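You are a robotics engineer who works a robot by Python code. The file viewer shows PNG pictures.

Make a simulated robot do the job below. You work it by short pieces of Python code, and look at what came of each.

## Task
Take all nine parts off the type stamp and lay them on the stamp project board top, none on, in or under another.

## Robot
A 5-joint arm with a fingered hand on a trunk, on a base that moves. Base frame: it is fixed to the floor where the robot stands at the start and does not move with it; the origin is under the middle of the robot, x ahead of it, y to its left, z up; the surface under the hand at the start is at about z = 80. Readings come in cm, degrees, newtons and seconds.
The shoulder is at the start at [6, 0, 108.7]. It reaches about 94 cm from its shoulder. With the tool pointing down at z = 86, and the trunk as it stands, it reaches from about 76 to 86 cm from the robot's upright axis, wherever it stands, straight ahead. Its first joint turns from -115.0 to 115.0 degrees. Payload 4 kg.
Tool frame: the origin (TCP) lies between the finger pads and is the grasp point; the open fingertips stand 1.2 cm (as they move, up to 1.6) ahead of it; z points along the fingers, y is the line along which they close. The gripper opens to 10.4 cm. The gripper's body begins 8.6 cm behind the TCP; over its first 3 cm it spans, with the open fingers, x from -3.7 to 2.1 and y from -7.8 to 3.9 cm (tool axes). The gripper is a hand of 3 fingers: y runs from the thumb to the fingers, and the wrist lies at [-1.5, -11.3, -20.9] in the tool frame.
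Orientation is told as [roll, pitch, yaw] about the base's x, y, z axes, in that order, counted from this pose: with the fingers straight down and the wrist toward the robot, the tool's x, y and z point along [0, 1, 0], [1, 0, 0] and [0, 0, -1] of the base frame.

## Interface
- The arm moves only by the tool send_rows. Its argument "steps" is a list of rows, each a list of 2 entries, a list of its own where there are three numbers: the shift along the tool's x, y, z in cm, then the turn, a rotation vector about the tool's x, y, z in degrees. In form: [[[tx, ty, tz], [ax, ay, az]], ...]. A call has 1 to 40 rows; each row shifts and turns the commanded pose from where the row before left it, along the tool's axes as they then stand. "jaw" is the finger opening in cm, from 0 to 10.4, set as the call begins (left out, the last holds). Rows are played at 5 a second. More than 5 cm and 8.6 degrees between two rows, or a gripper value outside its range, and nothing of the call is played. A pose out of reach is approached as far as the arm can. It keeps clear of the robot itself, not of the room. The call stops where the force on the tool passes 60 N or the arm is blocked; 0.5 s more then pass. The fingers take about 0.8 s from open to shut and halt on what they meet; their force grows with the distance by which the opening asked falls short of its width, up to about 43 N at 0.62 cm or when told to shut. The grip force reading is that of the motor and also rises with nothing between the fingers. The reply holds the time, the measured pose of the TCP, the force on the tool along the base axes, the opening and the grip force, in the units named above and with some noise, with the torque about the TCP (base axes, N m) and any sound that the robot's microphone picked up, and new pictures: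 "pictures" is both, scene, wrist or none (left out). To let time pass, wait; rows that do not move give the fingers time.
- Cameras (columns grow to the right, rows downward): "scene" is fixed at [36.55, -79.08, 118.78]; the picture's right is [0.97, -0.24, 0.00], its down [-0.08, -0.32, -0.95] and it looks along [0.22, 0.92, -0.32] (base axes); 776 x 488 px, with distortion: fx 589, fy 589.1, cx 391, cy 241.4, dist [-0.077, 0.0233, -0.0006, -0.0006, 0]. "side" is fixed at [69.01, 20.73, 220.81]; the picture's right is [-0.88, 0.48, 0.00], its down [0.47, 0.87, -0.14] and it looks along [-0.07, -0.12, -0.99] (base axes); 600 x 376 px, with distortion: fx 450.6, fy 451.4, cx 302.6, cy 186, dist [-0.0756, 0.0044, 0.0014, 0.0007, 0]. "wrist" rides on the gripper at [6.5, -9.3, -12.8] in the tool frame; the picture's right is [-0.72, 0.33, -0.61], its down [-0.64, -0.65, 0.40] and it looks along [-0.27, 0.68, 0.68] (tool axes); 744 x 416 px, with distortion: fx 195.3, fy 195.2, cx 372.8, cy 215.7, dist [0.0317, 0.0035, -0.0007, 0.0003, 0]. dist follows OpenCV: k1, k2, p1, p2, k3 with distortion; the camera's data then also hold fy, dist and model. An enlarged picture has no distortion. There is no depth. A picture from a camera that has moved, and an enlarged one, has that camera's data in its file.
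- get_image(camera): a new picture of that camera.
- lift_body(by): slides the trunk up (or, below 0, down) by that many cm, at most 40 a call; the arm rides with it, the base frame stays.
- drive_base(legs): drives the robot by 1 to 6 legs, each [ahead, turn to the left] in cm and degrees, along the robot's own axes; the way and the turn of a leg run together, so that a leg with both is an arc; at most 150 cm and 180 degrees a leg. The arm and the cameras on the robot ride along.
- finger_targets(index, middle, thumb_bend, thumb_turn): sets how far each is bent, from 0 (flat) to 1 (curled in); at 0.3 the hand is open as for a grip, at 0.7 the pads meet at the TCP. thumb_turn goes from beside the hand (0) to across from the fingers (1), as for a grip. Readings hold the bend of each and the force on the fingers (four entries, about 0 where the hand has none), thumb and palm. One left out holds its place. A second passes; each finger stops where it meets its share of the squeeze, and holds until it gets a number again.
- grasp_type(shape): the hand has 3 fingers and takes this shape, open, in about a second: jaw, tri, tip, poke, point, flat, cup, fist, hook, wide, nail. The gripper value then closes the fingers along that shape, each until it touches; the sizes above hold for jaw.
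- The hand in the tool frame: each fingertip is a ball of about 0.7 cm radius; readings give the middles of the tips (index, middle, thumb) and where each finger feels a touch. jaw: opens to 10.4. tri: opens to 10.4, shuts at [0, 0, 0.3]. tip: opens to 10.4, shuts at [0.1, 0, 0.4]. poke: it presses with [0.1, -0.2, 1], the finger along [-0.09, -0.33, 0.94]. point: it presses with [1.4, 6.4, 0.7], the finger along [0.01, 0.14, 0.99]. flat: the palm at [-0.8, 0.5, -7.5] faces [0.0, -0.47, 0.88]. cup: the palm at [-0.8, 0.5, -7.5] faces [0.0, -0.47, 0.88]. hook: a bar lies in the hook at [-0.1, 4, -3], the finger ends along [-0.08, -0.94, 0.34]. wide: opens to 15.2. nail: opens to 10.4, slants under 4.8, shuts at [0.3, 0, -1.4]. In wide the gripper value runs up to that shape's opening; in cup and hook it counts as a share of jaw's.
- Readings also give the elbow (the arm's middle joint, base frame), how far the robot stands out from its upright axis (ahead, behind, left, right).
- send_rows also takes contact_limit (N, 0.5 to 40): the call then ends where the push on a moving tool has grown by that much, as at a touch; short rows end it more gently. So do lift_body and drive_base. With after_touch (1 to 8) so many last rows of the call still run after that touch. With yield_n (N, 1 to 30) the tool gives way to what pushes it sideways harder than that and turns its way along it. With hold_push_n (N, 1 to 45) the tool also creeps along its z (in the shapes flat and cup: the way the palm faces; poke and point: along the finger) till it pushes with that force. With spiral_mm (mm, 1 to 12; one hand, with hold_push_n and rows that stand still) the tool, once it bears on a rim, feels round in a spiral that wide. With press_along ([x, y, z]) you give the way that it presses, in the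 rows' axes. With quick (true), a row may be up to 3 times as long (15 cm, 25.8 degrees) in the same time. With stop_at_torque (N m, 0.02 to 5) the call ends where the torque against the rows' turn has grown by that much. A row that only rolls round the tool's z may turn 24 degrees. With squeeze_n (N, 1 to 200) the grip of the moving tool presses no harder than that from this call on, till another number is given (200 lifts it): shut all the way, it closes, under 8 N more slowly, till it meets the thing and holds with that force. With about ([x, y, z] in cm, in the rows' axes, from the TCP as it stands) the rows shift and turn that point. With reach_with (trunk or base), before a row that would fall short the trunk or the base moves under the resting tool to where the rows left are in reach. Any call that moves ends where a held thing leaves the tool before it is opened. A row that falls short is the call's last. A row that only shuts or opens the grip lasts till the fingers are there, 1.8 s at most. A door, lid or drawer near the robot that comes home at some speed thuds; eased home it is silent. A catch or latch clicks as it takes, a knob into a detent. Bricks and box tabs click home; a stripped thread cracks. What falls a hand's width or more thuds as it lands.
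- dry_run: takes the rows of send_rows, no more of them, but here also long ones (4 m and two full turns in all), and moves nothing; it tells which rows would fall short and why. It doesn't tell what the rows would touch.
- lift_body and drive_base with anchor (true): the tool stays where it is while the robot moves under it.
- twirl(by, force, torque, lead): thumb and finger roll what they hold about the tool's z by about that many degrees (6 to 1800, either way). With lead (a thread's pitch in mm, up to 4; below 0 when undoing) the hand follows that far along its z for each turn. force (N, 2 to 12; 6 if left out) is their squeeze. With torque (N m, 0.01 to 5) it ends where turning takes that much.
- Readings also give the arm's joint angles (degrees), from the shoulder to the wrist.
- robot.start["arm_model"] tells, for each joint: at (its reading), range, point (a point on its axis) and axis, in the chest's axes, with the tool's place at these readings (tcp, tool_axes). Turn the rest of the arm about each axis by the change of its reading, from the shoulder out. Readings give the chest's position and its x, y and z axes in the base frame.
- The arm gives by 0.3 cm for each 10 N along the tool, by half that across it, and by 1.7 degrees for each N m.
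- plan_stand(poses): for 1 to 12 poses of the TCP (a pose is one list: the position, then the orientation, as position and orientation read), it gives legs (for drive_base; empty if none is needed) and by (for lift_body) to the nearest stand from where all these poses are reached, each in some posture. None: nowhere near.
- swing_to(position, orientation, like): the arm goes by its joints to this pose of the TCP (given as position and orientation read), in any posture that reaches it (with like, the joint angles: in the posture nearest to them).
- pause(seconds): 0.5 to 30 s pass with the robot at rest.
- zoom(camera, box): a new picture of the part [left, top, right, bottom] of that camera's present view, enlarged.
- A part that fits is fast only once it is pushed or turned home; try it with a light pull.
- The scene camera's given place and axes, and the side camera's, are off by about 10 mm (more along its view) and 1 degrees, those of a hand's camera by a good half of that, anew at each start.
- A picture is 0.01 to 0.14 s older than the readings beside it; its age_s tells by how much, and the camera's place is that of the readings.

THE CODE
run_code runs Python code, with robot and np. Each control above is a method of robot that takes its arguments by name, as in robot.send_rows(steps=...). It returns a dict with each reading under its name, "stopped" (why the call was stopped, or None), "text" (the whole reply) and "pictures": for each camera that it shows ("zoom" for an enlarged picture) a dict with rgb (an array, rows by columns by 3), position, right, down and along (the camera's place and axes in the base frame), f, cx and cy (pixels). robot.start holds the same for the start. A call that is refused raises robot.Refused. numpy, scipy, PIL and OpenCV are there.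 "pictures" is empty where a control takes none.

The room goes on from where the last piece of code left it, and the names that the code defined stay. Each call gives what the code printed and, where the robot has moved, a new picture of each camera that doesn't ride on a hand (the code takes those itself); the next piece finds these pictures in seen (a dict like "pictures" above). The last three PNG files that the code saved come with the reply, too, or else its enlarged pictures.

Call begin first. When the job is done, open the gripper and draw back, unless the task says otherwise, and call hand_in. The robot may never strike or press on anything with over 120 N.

Request:
begin()

```text
The code runs in /workdir/runs/start0.
clock: 0.0
position: [68.36, 0.81, 101.88]
orientation: [-0.3, 0.1, -0.1]
ft_force: [0.5, 0.3, 0.2]
ft_torque: [0.03, -0.01, 0.0]
finger_gap: 10.35
finger_force: 0.0
shape: jaw
bend: [0.3, 0.3, 0.3, 0.97]
finger forces: [0.0, 0.0, 0.0, 0.0, 0.0, 0.1]
fingertips: [[0.57, 5.84, 0.25], [-1.18, 5.91, 0.42], [0.02, -5.92, 0.22]]
joint angles: [0.6, 26.4, 0.0, 93.7, 0.0, 22.9, -0.5]
elbow: [24.82, -0.02, 137.48]
trunk travel left (down, up): [-60.0, 39.0]
robot x, y, heading: [-0.36, -0.23, -0.1]
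stands out: [76.0, 28.6, 32.6, 32.6]
chest position: [-0.01, -0.08, 108.71]
chest axes: [[1.0, 0.0, 0.0], [0.0, 1.0, -0.0001], [0.0, 0.0001, 1.0]]
at 0 s; pictures: scene, side
```

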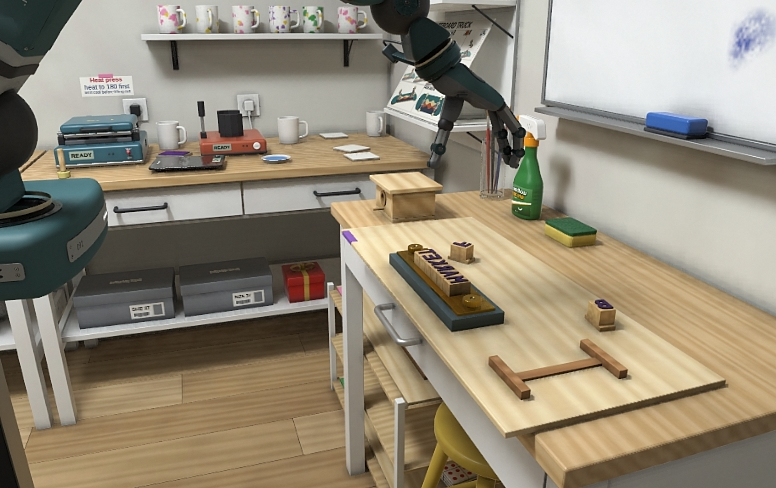

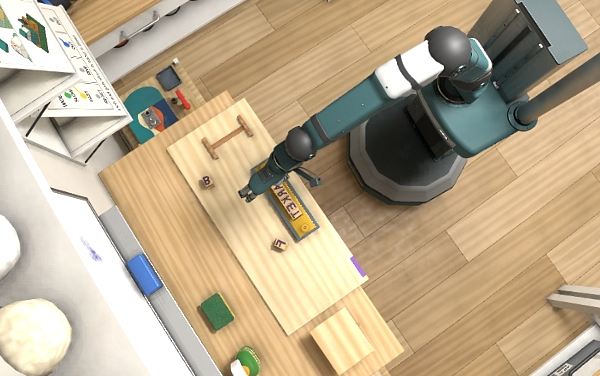

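```python
from PIL import Image
print(robot.start.keys())
print(robot.start['arm_model'])
def sv(p,name):
    Image.fromarray(np.asarray(p['rgb']).astype(np.uint8)).save(name)
r=robot.zoom(camera='scene',box=[370,215,530,340]); sv(r['pictures']['zoom'],'a.png')
print({k:v for k,v in r['pictures']['zoom'].items() if k!='rgb'})
r=robot.zoom(camera='side',box=[220,140,350,270]); sv(r['pictures']['zoom'],'b.png')
r=robot.get_image(camera='wrist'); sv(r['pictures']['wrist'],'c.png')
print({k:v for k,v in r['pictures']['wrist'].items() if k!='rgb'})
print(r['text'])
```

```text
dict_keys(['stopped', 'text', 'clock', 'position', 'orientation', 'ft_force', 'ft_torque', 'finger_gap', 'finger_force', 'shape', 'bend', 'finger forces', 'fingertips', 'joint angles', 'elbow', 'trunk travel left (down, up)', 'robot x, y, heading', 'stands out', 'chest position', 'chest axes', 'pictures', 'arm_model'])
{'at': [0.58, 26.42, 0.0, 93.68, 0.0, 22.89, -0.48], 'range': [[-112.0, 112.0], [-18.0, 155.0], [0.0, 0.0], [2.0, 147.0], [0.0, 0.0], [-115.0, 115.0], [-172.0, 172.0]], 'point': [[6.0, -0.01, -9.99], [6.0, -0.01, 0.01], [10.53, -0.06, 9.12], [24.44, -0.2, 28.74], [36.13, -0.32, 26.28], [57.0, -0.53, 14.18], [61.21, -0.57, 8.59]], 'axis': [[0.0, 0.0001, -1.0], [0.0101, 0.9999, 0.0001], [0.0, 0.0, 0.0], [0.0101, 0.9999, 0.0001], [0.0, 0.0, 0.0], [0.0101, 0.9999, 0.0001], [0.6018, -0.006, -0.7986]], 'slides': [False, False, False, False, False, False, False], 'tcp': [68.35, 0.84, -6.75], 'tool_axes': [[0.0035, 1.0, -0.0049], [1.0, -0.0035, 0.0001], [0.0, -0.0049, -1.0]]}
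{'position': array([ 36.55, -79.08, 118.78]), 'right': array([ 0.9718, -0.2359,  0.    ]), 'down': array([-0.0766, -0.3155, -0.9458]), 'along': array([ 0.2231,  0.9191, -0.3247]), 'f': 2282.1, 'cx': 157.4, 'cy': 102.6, 'age_s': 0.087}
{'position': array([ 59.21,   7.4 , 114.66]), 'right': array([ 0.3238, -0.7175,  0.6168]), 'down': array([-0.655 , -0.6404, -0.401 ]), 'along': array([ 0.6827, -0.2741, -0.6773]), 'f': 195.3, 'cx': 372.8, 'cy': 215.7, 'fy': 195.2, 'dist': array([ 0.0317,  0.0035, -0.0007,  0.0003,  0.    ]), 'model': 'radial', 'age_s': 0.037}
taken
at 0 s; pictures: a.png, b.png, c.png
```

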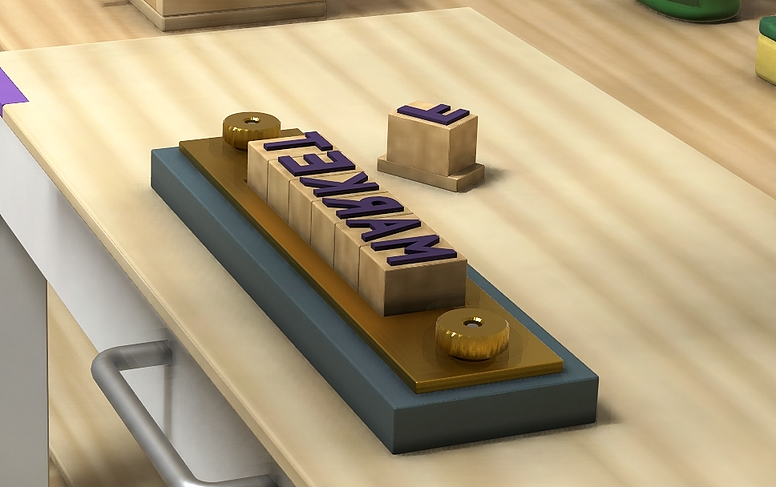

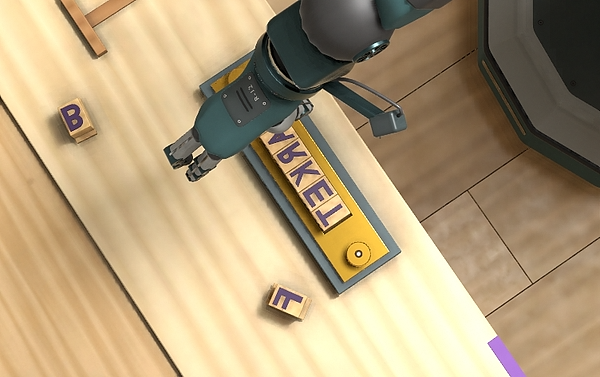

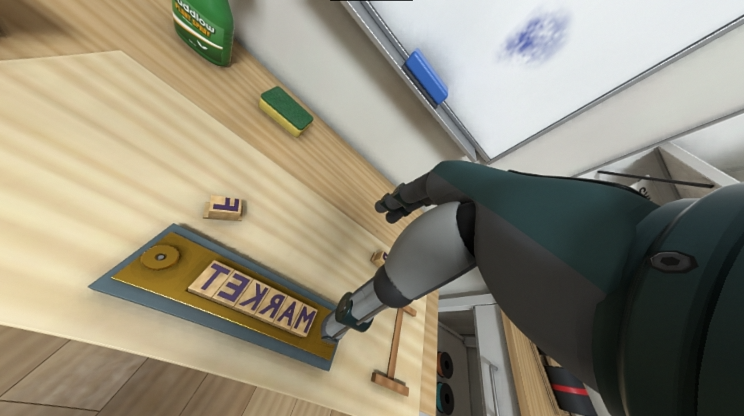

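```python
import cv2, time
from scipy.spatial.transform import Rotation as Rot
np.set_printoptions(precision=2,suppress=True,linewidth=160)
S0=robot.start['pictures']
for k in S0: print(k,{a:b for a,b in S0[k].items() if a!='rgb'})
def camR(p):
    M=np.array([p['right'],p['down'],p['along']],float)
    U,_,Vt=np.linalg.svd(M); return U@Vt
def Kmat(p): return np.array([[p['f'],0,p['cx']],[0,p.get('fy',p['f']),p['cy']],[0,0,1.]])
def ray(p,uv):
    d=np.array(p.get('dist',np.zeros(5)),float)
    n=cv2.undistortPointsIter(np.array([[uv]],float),Kmat(p),d,None,None,(cv2.TERM_CRITERIA_COUNT|cv2.TERM_CRITERIA_EPS,100,1e-9))[0,0]
    v=camR(p).T@np.array([n[0],n[1],1]); return np.array(p['position'],float),v/np.linalg.norm(v)
def onz(p,uv,z):
    o,v=ray(p,uv); return o+v*(z-o[2])/v[2]
def proj(p,P):
    P=np.atleast_2d(np.array(P,float)); Q=(P-np.array(p['position']))@camR(p).T
    d=np.array(p.get('dist',np.zeros(5)),float)
    return cv2.projectPoints(Q,np.zeros(3),np.zeros(3),Kmat(p),d)[0][:,0]
def tri(obs):
    A=np.zeros((3,3));b=np.zeros(3);L=[]
    for p,uv in obs:
        o,v=ray(p,uv);M=np.eye(3)-np.outer(v,v);A+=M;b+=M@o;L.append((o,M))
    X=np.linalg.solve(A,b); return X,[round(float(np.linalg.norm(M@(X-o))),2) for o,M in L]
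def zoom(cam,box,name):
    p=robot.zoom(camera=cam,box=[int(b) for b in box])['pictures']['zoom']; sv(p,name); return p
za=zoom('scene',[370,215,530,340],'a.png')
zb=zoom('side',[220,140,350,270],'b.png')
print('nut far',tri([(za,(251,118)),(zb,(359,254))]))
print('base corner',tri([(za,(151,150)),(zb,(400,251))]))
print('F',tri([(za,(433,112)),(zb,(287,299))]))
print('T corner',tri([(za,(248,141)),(zb,(351,214))]))
for uv in [(394,408),(598,376)]: print(onz(za,uv,82))
zc=zoom('scene',[430,270,510,335],'c.png')
zd=zoom('scene',[385,230,480,290],'a.png')
ze=zoom('scene',[470,280,660,420],'b.png')
```

```text
scene {'position': array([ 36.55, -79.08, 118.78]), 'right': array([ 0.97, -0.24,  0.  ]), 'down': array([-0.08, -0.32, -0.95]), 'along': array([ 0.22,  0.92, -0.32]), 'f': 589.0, 'cx': 391.0, 'cy': 241.4, 'fy': 589.1, 'dist': array([-0.08,  0.02, -0.  , -0.  ,  0.  ]), 'model': 'radial', 'age_s': 0.087}
wrist {'position': array([ 59.21,   7.4 , 114.66]), 'right': array([ 0.32, -0.72,  0.62]), 'down': array([-0.66, -0.64, -0.4 ]), 'along': array([ 0.68, -0.27, -0.68]), 'f': 195.3, 'cx': 372.8, 'cy': 215.7, 'fy': 195.2, 'dist': array([ 0.03,  0.  , -0.  ,  0.  ,  0.  ]), 'model': 'radial', 'age_s': 0.037}
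side {'position': array([ 69.01,  20.73, 220.81]), 'right': array([-0.88,  0.48,  0.  ]), 'down': array([ 0.47,  0.87, -0.14]), 'along': array([-0.07, -0.12, -0.99]), 'f': 450.6, 'cx': 302.6, 'cy': 186.0, 'fy': 451.4, 'dist': array([-0.08,  0.  ,  0.  ,  0.  ,  0.  ]), 'model': 'radial', 'age_s': 0.068}
nut far (array([64.75, 16.02, 84.  ]), [0.67, 0.67])
base corner (array([60.58, 17.77, 82.15]), [0.81, 0.81])
F (array([73.71, 16.51, 83.42]), [0.56, 0.56])
T corner (array([63.48, 11.97, 84.41]), [0.68, 0.68])
[62.11 -9.6  82.  ]
[70.27 -8.9  82.  ]
at 0 s; pictures: c.png, a.png, b.png
```

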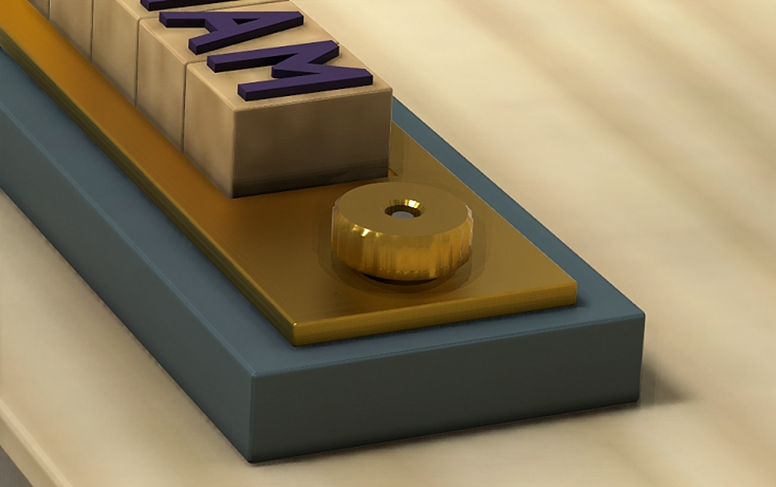

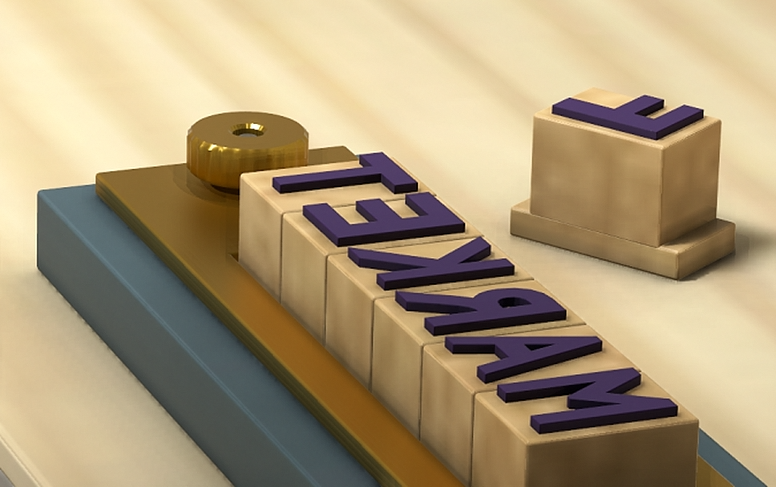

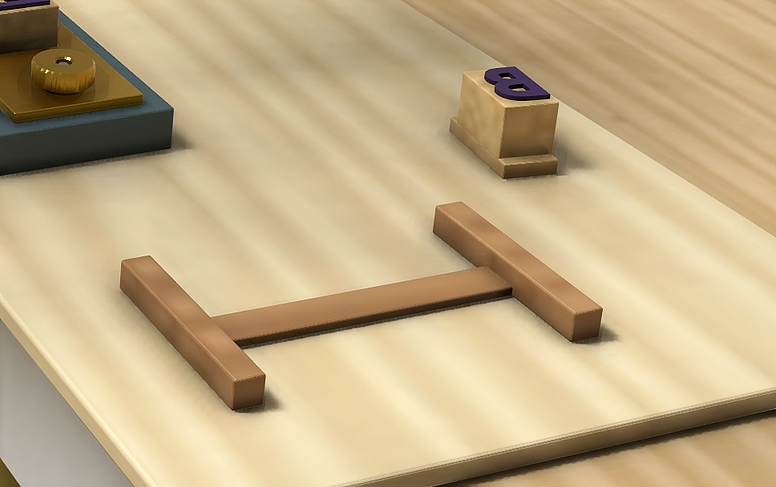

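```python
R0=np.array([[0,1,0],[1,0,0],[0,0,-1.]]).T
def o2R(o): return Rot.from_euler('xyz',o,degrees=True).as_matrix()@R0
def R2o(R): return Rot.from_matrix(R@R0.T).as_euler('xyz',degrees=True)
rs=[robot.pause(seconds=0.5) for i in range(6)]
for r in rs: print(r['position'],r['orientation'],r['joint angles'],r['chest position'],r['robot x, y, heading'],r['ft_force'])
print(rs[-1]['text'])
print(robot.dry_run(steps=[[[0,-3,18],[0,0,0]]])['text'])
print(robot.dry_run(steps=[[[15,-3,18],[0,0,-14]]])['text'])
print(robot.dry_run(steps=[[[15,-3,18],[0,0,0]]])['text'])
sc=S0['scene'];sd=S0['side']
for a,b in [((346,229),(367,277)),((472,217),(288,335)),((724,381),(167,147)),((505,432),(244,98))]:
    print('board',tri([(sc,a),(sd,b)]),onz(sc,a,80),onz(sd,b,80))
print('B',tri([(sc,(603,303)),(sd,(206,181))]))
for b in [(203,139),(215,159),(239,116),(252,136)]: print('H',onz(sd,b,81))
```

```text
[68.36, 0.8, 101.88] [-0.3, 0.1, -0.1] [0.6, 26.4, 0.0, 93.7, 0.0, 22.9, -0.5] [-0.0, -0.08, 108.71] [-0.36, -0.23, -0.1] [-0.3, 0.2, -0.5]
[68.36, 0.81, 101.88] [-0.3, 0.1, -0.1] [0.6, 26.4, 0.0, 93.7, 0.0, 22.9, -0.5] [-0.0, -0.08, 108.71] [-0.36, -0.23, -0.1] [-0.3, -0.1, 0.2]
[68.36, 0.81, 101.88] [-0.3, 0.1, -0.1] [0.6, 26.4, 0.0, 93.7, 0.0, 22.9, -0.5] [-0.0, -0.08, 108.71] [-0.36, -0.23, -0.1] [0.6, -0.4, -0.3]
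[68.36, 0.8, 101.88] [-0.3, 0.1, -0.1] [0.6, 26.4, 0.0, 93.7, 0.0, 22.9, -0.5] [-0.0, -0.08, 108.71] [-0.36, -0.23, -0.1] [0.5, 0.1, -0.5]
[68.36, 0.81, 101.88] [-0.3, 0.1, -0.1] [0.6, 26.4, 0.0, 93.7, 0.0, 22.9, -0.5] [-0.0, -0.08, 108.71] [-0.36, -0.23, -0.1] [-0.2, -0.1, -0.4]
[68.36, 0.81, 101.88] [-0.3, 0.1, -0.1] [0.6, 26.4, 0.0, 93.7, 0.0, 22.9, -0.5] [-0.0, -0.08, 108.71] [-0.36, -0.23, -0.1] [0.3, 0.2, 0.3]
clock: 3.1
position: [68.36, 0.81, 101.88]
orientation: [-0.3, 0.1, -0.1]
ft_force: [0.3, 0.2, 0.3]
mean force: [0.07, -0.15, 0.03]
ft_torque: [-0.01, 0.0, 0.0]
finger_gap: 10.35
finger_force: 0.0
shape: jaw
bend: [0.3, 0.3, 0.3, 0.97]
finger forces: [0.1, 0.0, 0.0, 0.0, 0.1, 0.0]
fingertips: [[0.57, 5.84, 0.25], [-1.18, 5.91, 0.42], [0.02, -5.92, 0.22]]
joint angles: [0.6, 26.4, 0.0, 93.7, 0.0, 22.9, -0.5]
elbow: [24.82, -0.02, 137.48]
trunk travel left (down, up): [-60.0, 39.0]
robot x, y, heading: [-0.36, -0.23, -0.1]
stands out: [76.0, 28.6, 32.6, 32.6]
chest position: [-0.0, -0.08, 108.71]
chest axes: [[1.0, 0.0, 0.0], [0.0, 1.0, -0.0001], [0.0, 0.0001, 1.0]]
every row is in reach
fingertips at the last pose, as now bent (base frame): [[71.2, 1.3, 83.6], [71.2, -0.4, 83.6], [59.5, 0.8, 83.7]]
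every row is in reach
fingertips at the last pose, as now bent (base frame): [[70.9, 17.7, 83.6], [71.4, 16.1, 83.5], [59.7, 14.4, 83.7]]
would fall short: row 1 (row 1: the arm can't take that pose from this posture; short by 17.9 cm and 2.0 degrees; no clear posture reaches the last pose from here; with reach_with the robot looks for a place from which the rows are in reach)
fingertips at the last pose, as now bent (base frame): [[71.2, 16.3, 83.6], [71.3, 14.6, 83.5], [59.5, 15.8, 83.7]]
board (array([55.58, 37.99, 80.91]), [0.36, 0.36]) [55.69 41.01 80.  ] [55.85 38.02 80.  ]
board (array([85.18, 41.66, 80.45]), [0.27, 0.27]) [85.48 43.15 80.  ] [85.49 41.64 80.  ]
board (array([ 92.01, -28.55,  78.93]), [0.19, 0.19]) [ 90.29 -29.87  80.  ] [ 91.98 -28.3   80.  ]
board (array([ 61.83, -30.85,  78.85]), [0.84, 0.84]) [ 60.29 -32.03  80.  ] [ 62.65 -30.78  80.  ]
B (array([ 85.15, -11.46,  82.85]), [0.42, 0.42])
H [ 80.48 -24.68  81.  ]
H [ 80.04 -17.02  81.  ]
H [ 66.88 -25.84  81.  ]
H [ 66.26 -17.98  81.  ]
at 3 s; pictures: scene, side
```

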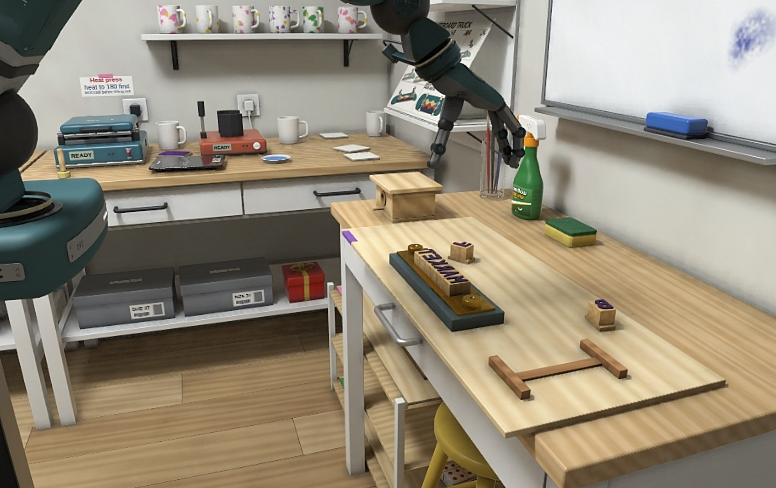

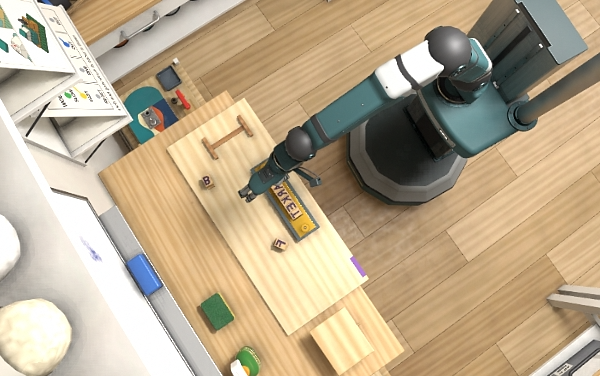

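```python
AX=np.array([0.6018,0,-0.7986]);AX/=np.linalg.norm(AX)
WT=np.array([-1.5,-11.3,-20.9])
last=rs[-1]
def st(r,show=True):
    global last
    if 'position' in r: last=r
    if show: print('t',r['clock'],'P',r['position'],'O',r['orientation'],'F',r['ft_force'],'gap',r['finger_gap'],'ff',r['finger_force'],'stop',r['stopped'])
    return r
def shoulder():
    c=np.array(last['chest position']);a=np.array(last['chest axes'])
    return c+6*a[0]
def Rfeas(P,pitch=0,roll=0):
    s=shoulder();P=np.array(P,float)
    Rl=Rot.from_euler('y',pitch,degrees=True).as_matrix()@Rot.from_rotvec(AX*np.radians(roll)).as_matrix()@R0
    psi=np.arctan2(P[1]-s[1],P[0]-s[0])
    for i in range(30):
        R=Rot.from_euler('z',psi).as_matrix()@Rl
        W=P+R@WT
        psi=psi+0.7*(np.arctan2(W[1]-s[1],W[0]-s[0])-psi)
    return Rot.from_euler('z',psi).as_matrix()@Rl
cur=dict(pitch=0.,roll=0.)
def mkrows(P,pitch=0,roll=0,step=2.5,astep=5):
    P0=np.array(last['position']);Rc=o2R(last['orientation']);P=np.array(P,float)
    ang=np.degrees(Rot.from_matrix(Rc.T@Rfeas(P,pitch,roll)).magnitude())
    n=int(max(1,np.ceil(np.linalg.norm(P-P0)/step),np.ceil(ang/astep)))
    rows=[];Pc=P0
    for i in range(1,n+1):
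        t=i/n;Pi=P0+(P-P0)*t
        Ri=Rfeas(Pi,cur['pitch']+(pitch-cur['pitch'])*t,cur['roll']+(roll-cur['roll'])*t)
        rows.append([(Rc.T@(Pi-Pc)).tolist(),Rot.from_matrix(Rc.T@Ri).as_rotvec(degrees=True).tolist()])
        Pc,Rc=Pi,Ri
    return rows
def goto(P,pitch=0,roll=0,step=2.5,show=True,**kw):
    rows=mkrows(P,pitch,roll,step)
    d=robot.dry_run(steps=rows)['text']
    if not d.startswith('every row'): raise Exception(d)
    r=st(robot.send_rows(steps=rows,**kw),show)
    cur.update(pitch=pitch,roll=roll)
    return r
def wpic(name=None):
    p=robot.get_image(camera='wrist')['pictures']['wrist']
    if name: sv(p,name)
    return p
print(R2o(Rfeas(last['position'])))
goto([70,-18,100])
st(robot.pause(seconds=0.5))
print(R2o(Rfeas(last['position'])),last['joint angles'])
zs=zoom('side',[235,150,335,250],'a.png')
w=wpic('b.png')
```

```text
[ 0.    0.   -0.56]
t 5.2 P [69.93, -17.94, 100.18] O [0.0, 0.1, -17.2] F [-0.5, -0.1, 0.0] gap 10.35 ff 0.1 stop None
t 5.7 P [69.93, -17.97, 100.18] O [0.0, 0.0, -17.2] F [-0.2, -0.4, 0.6] gap 10.35 ff 0.0 stop None
[  0.     0.   -16.92] [17.1, 34.1, 0.0, 84.3, 0.0, 24.6, 0.0]
at 6 s; pictures: scene, side, a.png, b.png
```

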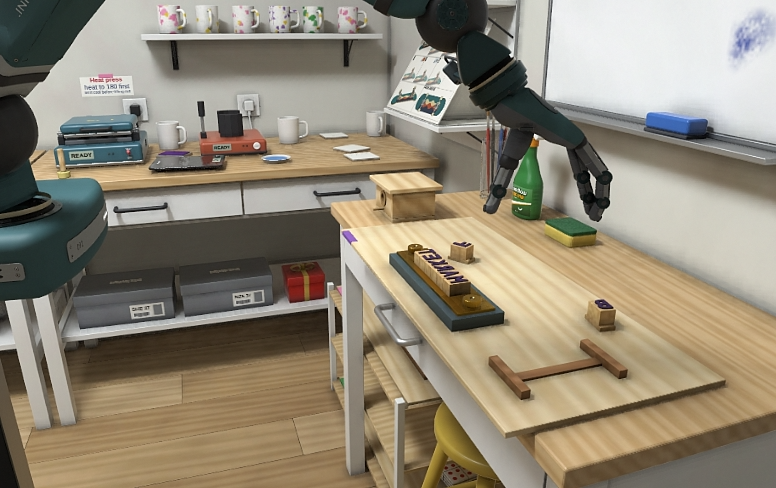

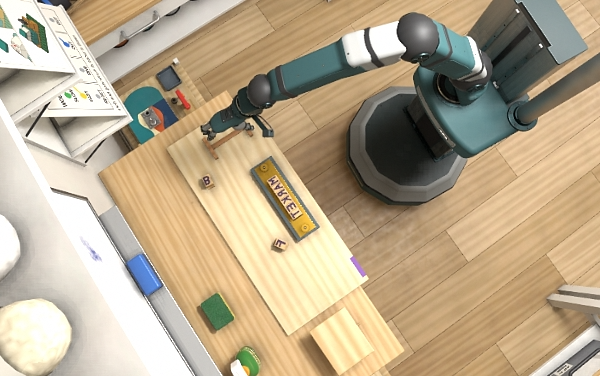

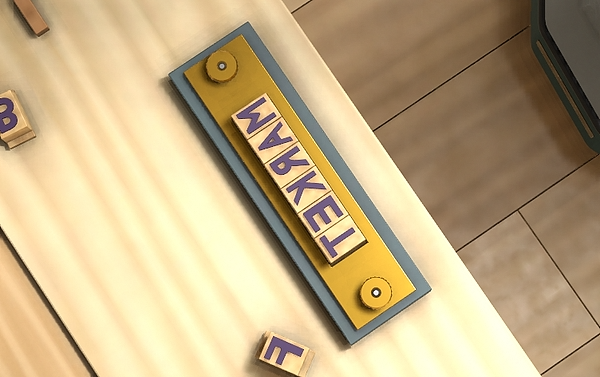

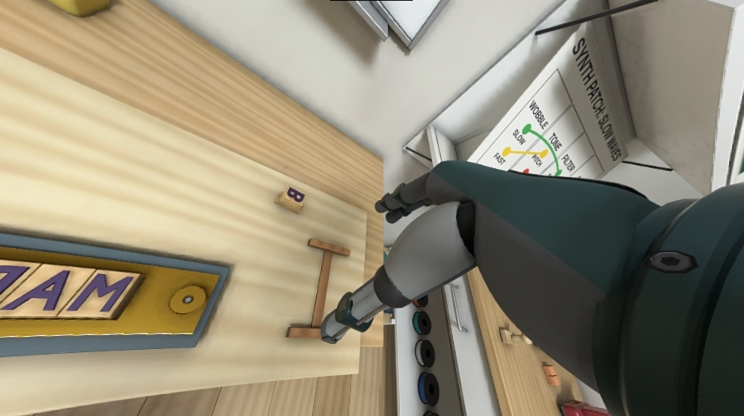

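```python
from PIL import ImageDraw
def zoom_at(cam,P,half,name=None,base=None):
    p=base if base is not None else (wpic() if cam=='wrist' else S0[cam])
    H,W=p['rgb'].shape[:2]
    u,v=proj(p,P)[0]
    hw=half;hh=half*H/W
    u=min(max(u,hw),W-hw);v=min(max(v,hh),H-hh)
    z=robot.zoom(camera=cam,box=[int(round(u-hw)),int(round(v-hh)),int(round(u+hw)),int(round(v+hh))])['pictures']['zoom']
    if name: sv(z,name)
    return z
V={}
NA=np.array([66.3,-6.5,83.3]);NB=np.array([64.7,16,83.8])
V['sideA']=zoom_at('side',NA,50);V['sideB']=zoom_at('side',NB,50)
V['sceneA']=zoom_at('scene',NA,65);V['sceneB']=zoom_at('scene',NB,65)
poses=[([70,-10,97],0,0),([68,2,94],0,0),([67,14,94],0,0),([76,6,98],0,25),([66,8,98],0,-25),([64,4,99],-15,0)]
PR={}
for i,(P,pi,ro) in enumerate(poses):
    goto(P,pi,ro); st(robot.pause(seconds=0.5),False)
    w=wpic(); V[f'w{i}']=w; PR[i]=last
    print(i,last['position'],last['orientation'],proj(w,[NA,NB]).ravel())
    V[f'w{i}A']=zoom_at('wrist',NA,80,base=w);V[f'w{i}B']=zoom_at('wrist',NB,80,base=w)
def mont(keys,name,cols=2):
    ims=[Image.fromarray(V[k]['rgb'].astype(np.uint8)) for k in keys]
    W=max(i.width for i in ims);H=max(i.height for i in ims)
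    M=Image.new('RGB',(W*cols,H*((len(ims)+cols-1)//cols)))
    for j,i in enumerate(ims): M.paste(i,((j%cols)*W,(j//cols)*H))
    M.save(name)
mont([f'w{i}' for i in range(6)],'a.png')
```

```text
t 7.0 P [70.02, -10.02, 96.81] O [-0.1, -0.1, -10.0] F [-0.5, -0.1, -0.8] gap 10.35 ff 0.1 stop None
0 [70.02, -9.97, 96.84] [-0.1, -0.1, -10.0] [ 267.13  303.03 -233.16  195.02]
t 8.8 P [67.9, 1.99, 94.14] O [-0.1, 0.0, 0.5] F [-0.4, 0.3, -0.8] gap 10.35 ff 0.1 stop None
1 [67.94, 2.0, 94.0] [0.0, 0.0, 0.5] [363.7  327.03 172.89 220.28]
t 10.8 P [66.82, 14.02, 94.13] O [0.2, -0.1, 11.5] F [1.0, -0.3, 0.7] gap 10.35 ff 0.0 stop None
2 [66.82, 14.03, 94.1] [0.1, -0.1, 11.6] [419.33 396.41 293.69 279.17]
t 13.0 P [76.31, 6.03, 98.03] O [14.8, 2.7, -17.3] F [0.0, 1.1, -1.1] gap 10.35 ff 0.0 stop None
3 [76.27, 5.98, 98.06] [14.8, 2.6, -17.2] [409.87 394.11 188.57 413.04]
t 16.2 P [65.99, 8.05, 97.8] O [-14.7, 2.7, 27.6] F [0.3, 0.3, 0.4] gap 10.35 ff 0.0 stop None
4 [65.99, 8.05, 97.83] [-14.8, 2.6, 27.5] [324.42 360.72 255.35 205.97]
t 18.6 P [63.9, 3.92, 99.21] O [-0.5, -15.1, 2.9] F [0.1, -0.1, 0.5] gap 10.35 ff 0.0 stop None
5 [63.89, 3.89, 99.21] [-0.5, -15.0, 2.9] [351.88 339.12 199.59 245.93]
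at 19 s; pictures: scene, side, a.png
```

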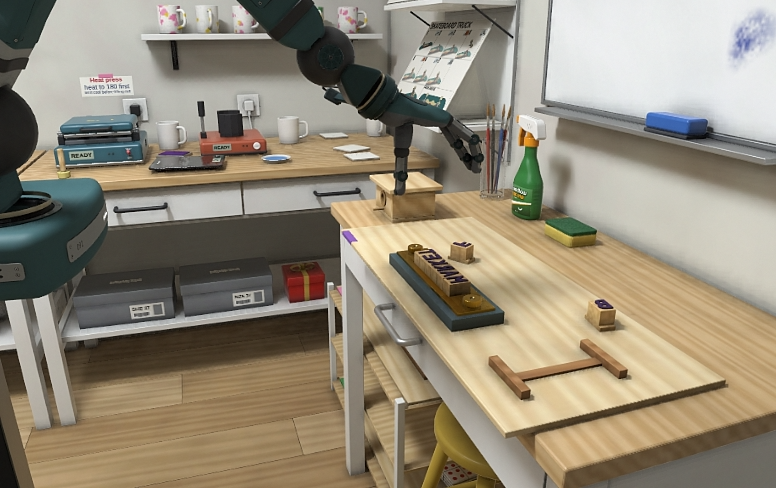

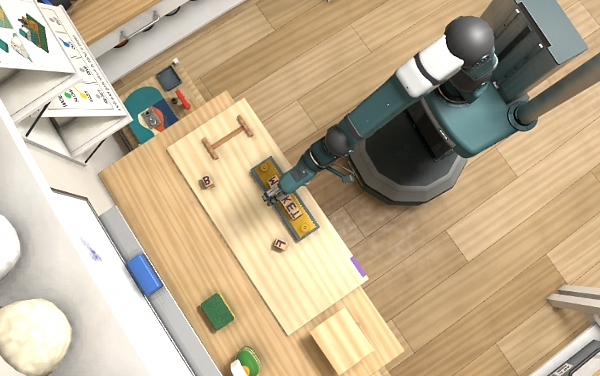

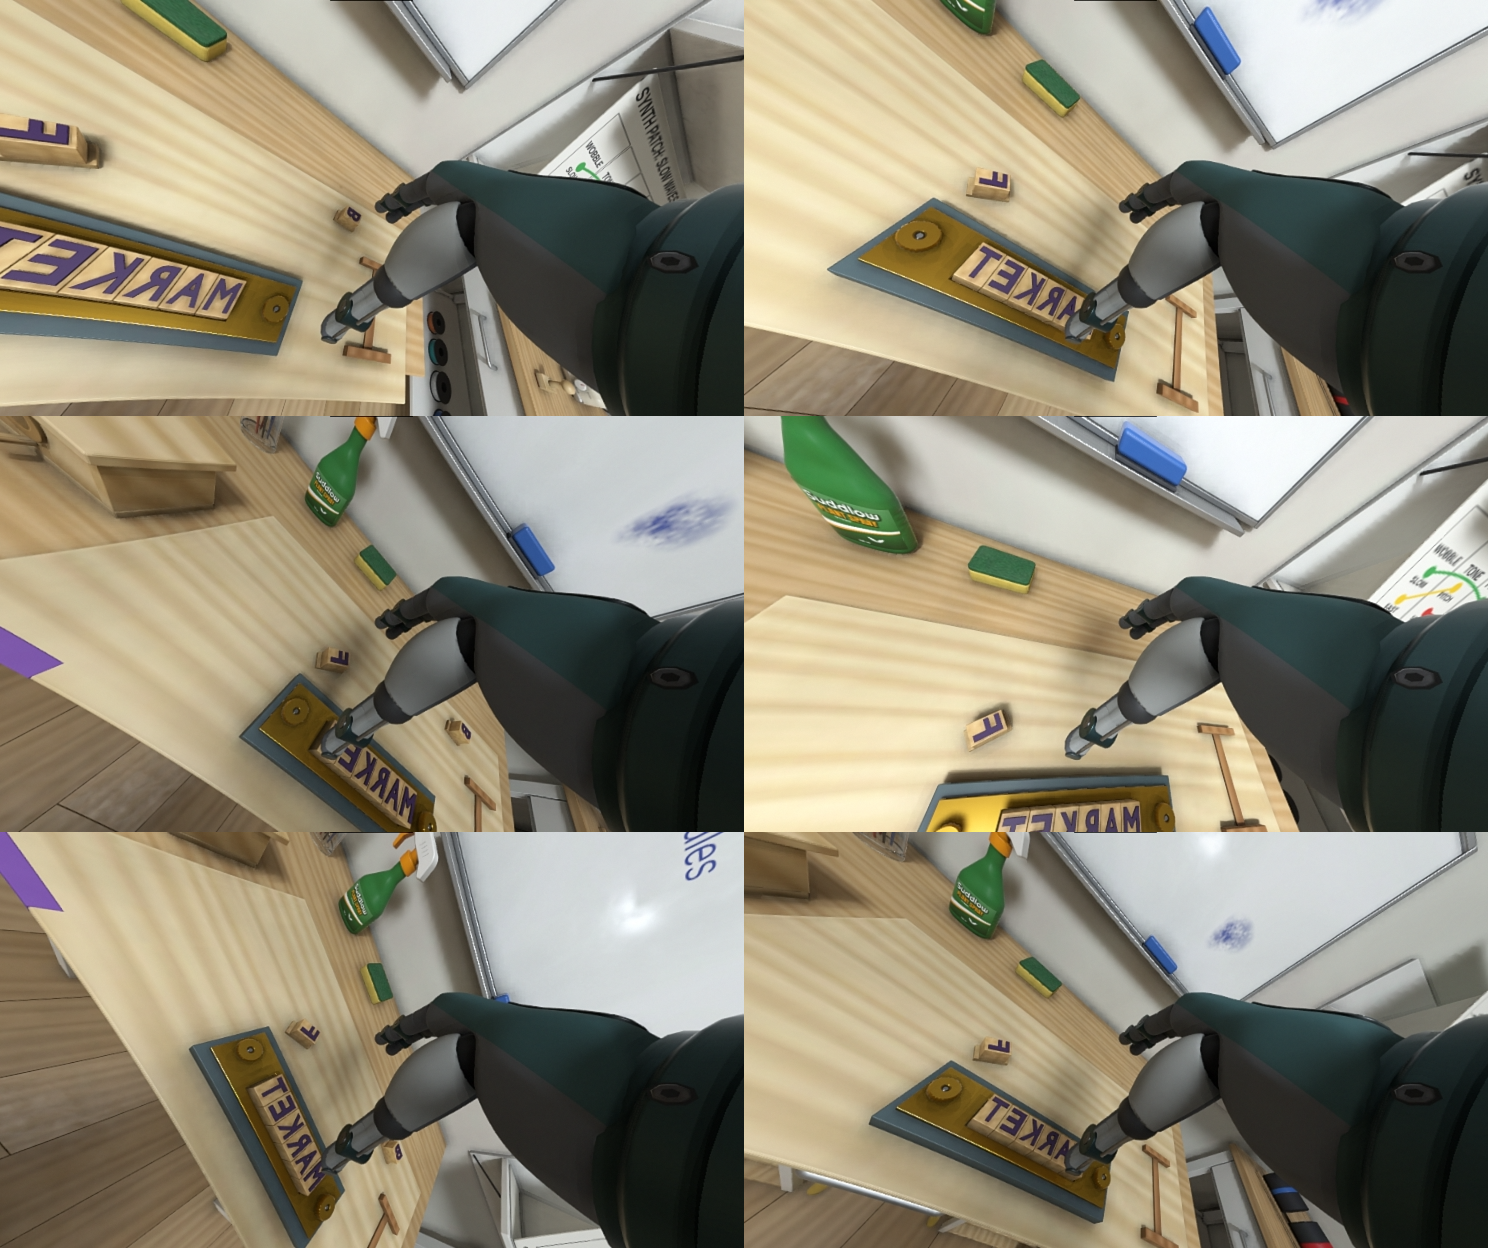

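```python
mont(['w0A','w1A','w2A','w3A','w4A','w5A'],'a.png')
mont(['w1B','w2B','w4B','w5B'],'b.png')
mont(['sceneA','sceneB','sideA','sideB'],'c.png')
for k in V: print(k,V[k]['rgb'].shape,V[k]['f'])
```

```text
sideA (377, 600, 3) 2692.7
sideB (377, 600, 3) 2695.1
sceneA (487, 776, 3) 3486.8
sceneB (487, 776, 3) 3509.6
w0 (416, 744, 3) 195.3
w0A (417, 744, 3) 911.1
w0B (417, 744, 3) 942.1
w1 (416, 744, 3) 195.3
w1A (417, 744, 3) 916.5
w1B (417, 744, 3) 926.7
w2 (416, 744, 3) 195.3
w2A (417, 744, 3) 927.2
w2B (417, 744, 3) 911.1
w3 (416, 744, 3) 195.3
w3A (417, 744, 3) 925.4
w3B (417, 744, 3) 924.2
w4 (416, 744, 3) 195.3
w4A (417, 744, 3) 925.4
w4B (417, 744, 3) 907.8
w5 (416, 744, 3) 195.3
w5A (417, 744, 3) 917.9
w5B (417, 744, 3) 914.3
at 19 s; pictures: a.png, b.png, c.png
```

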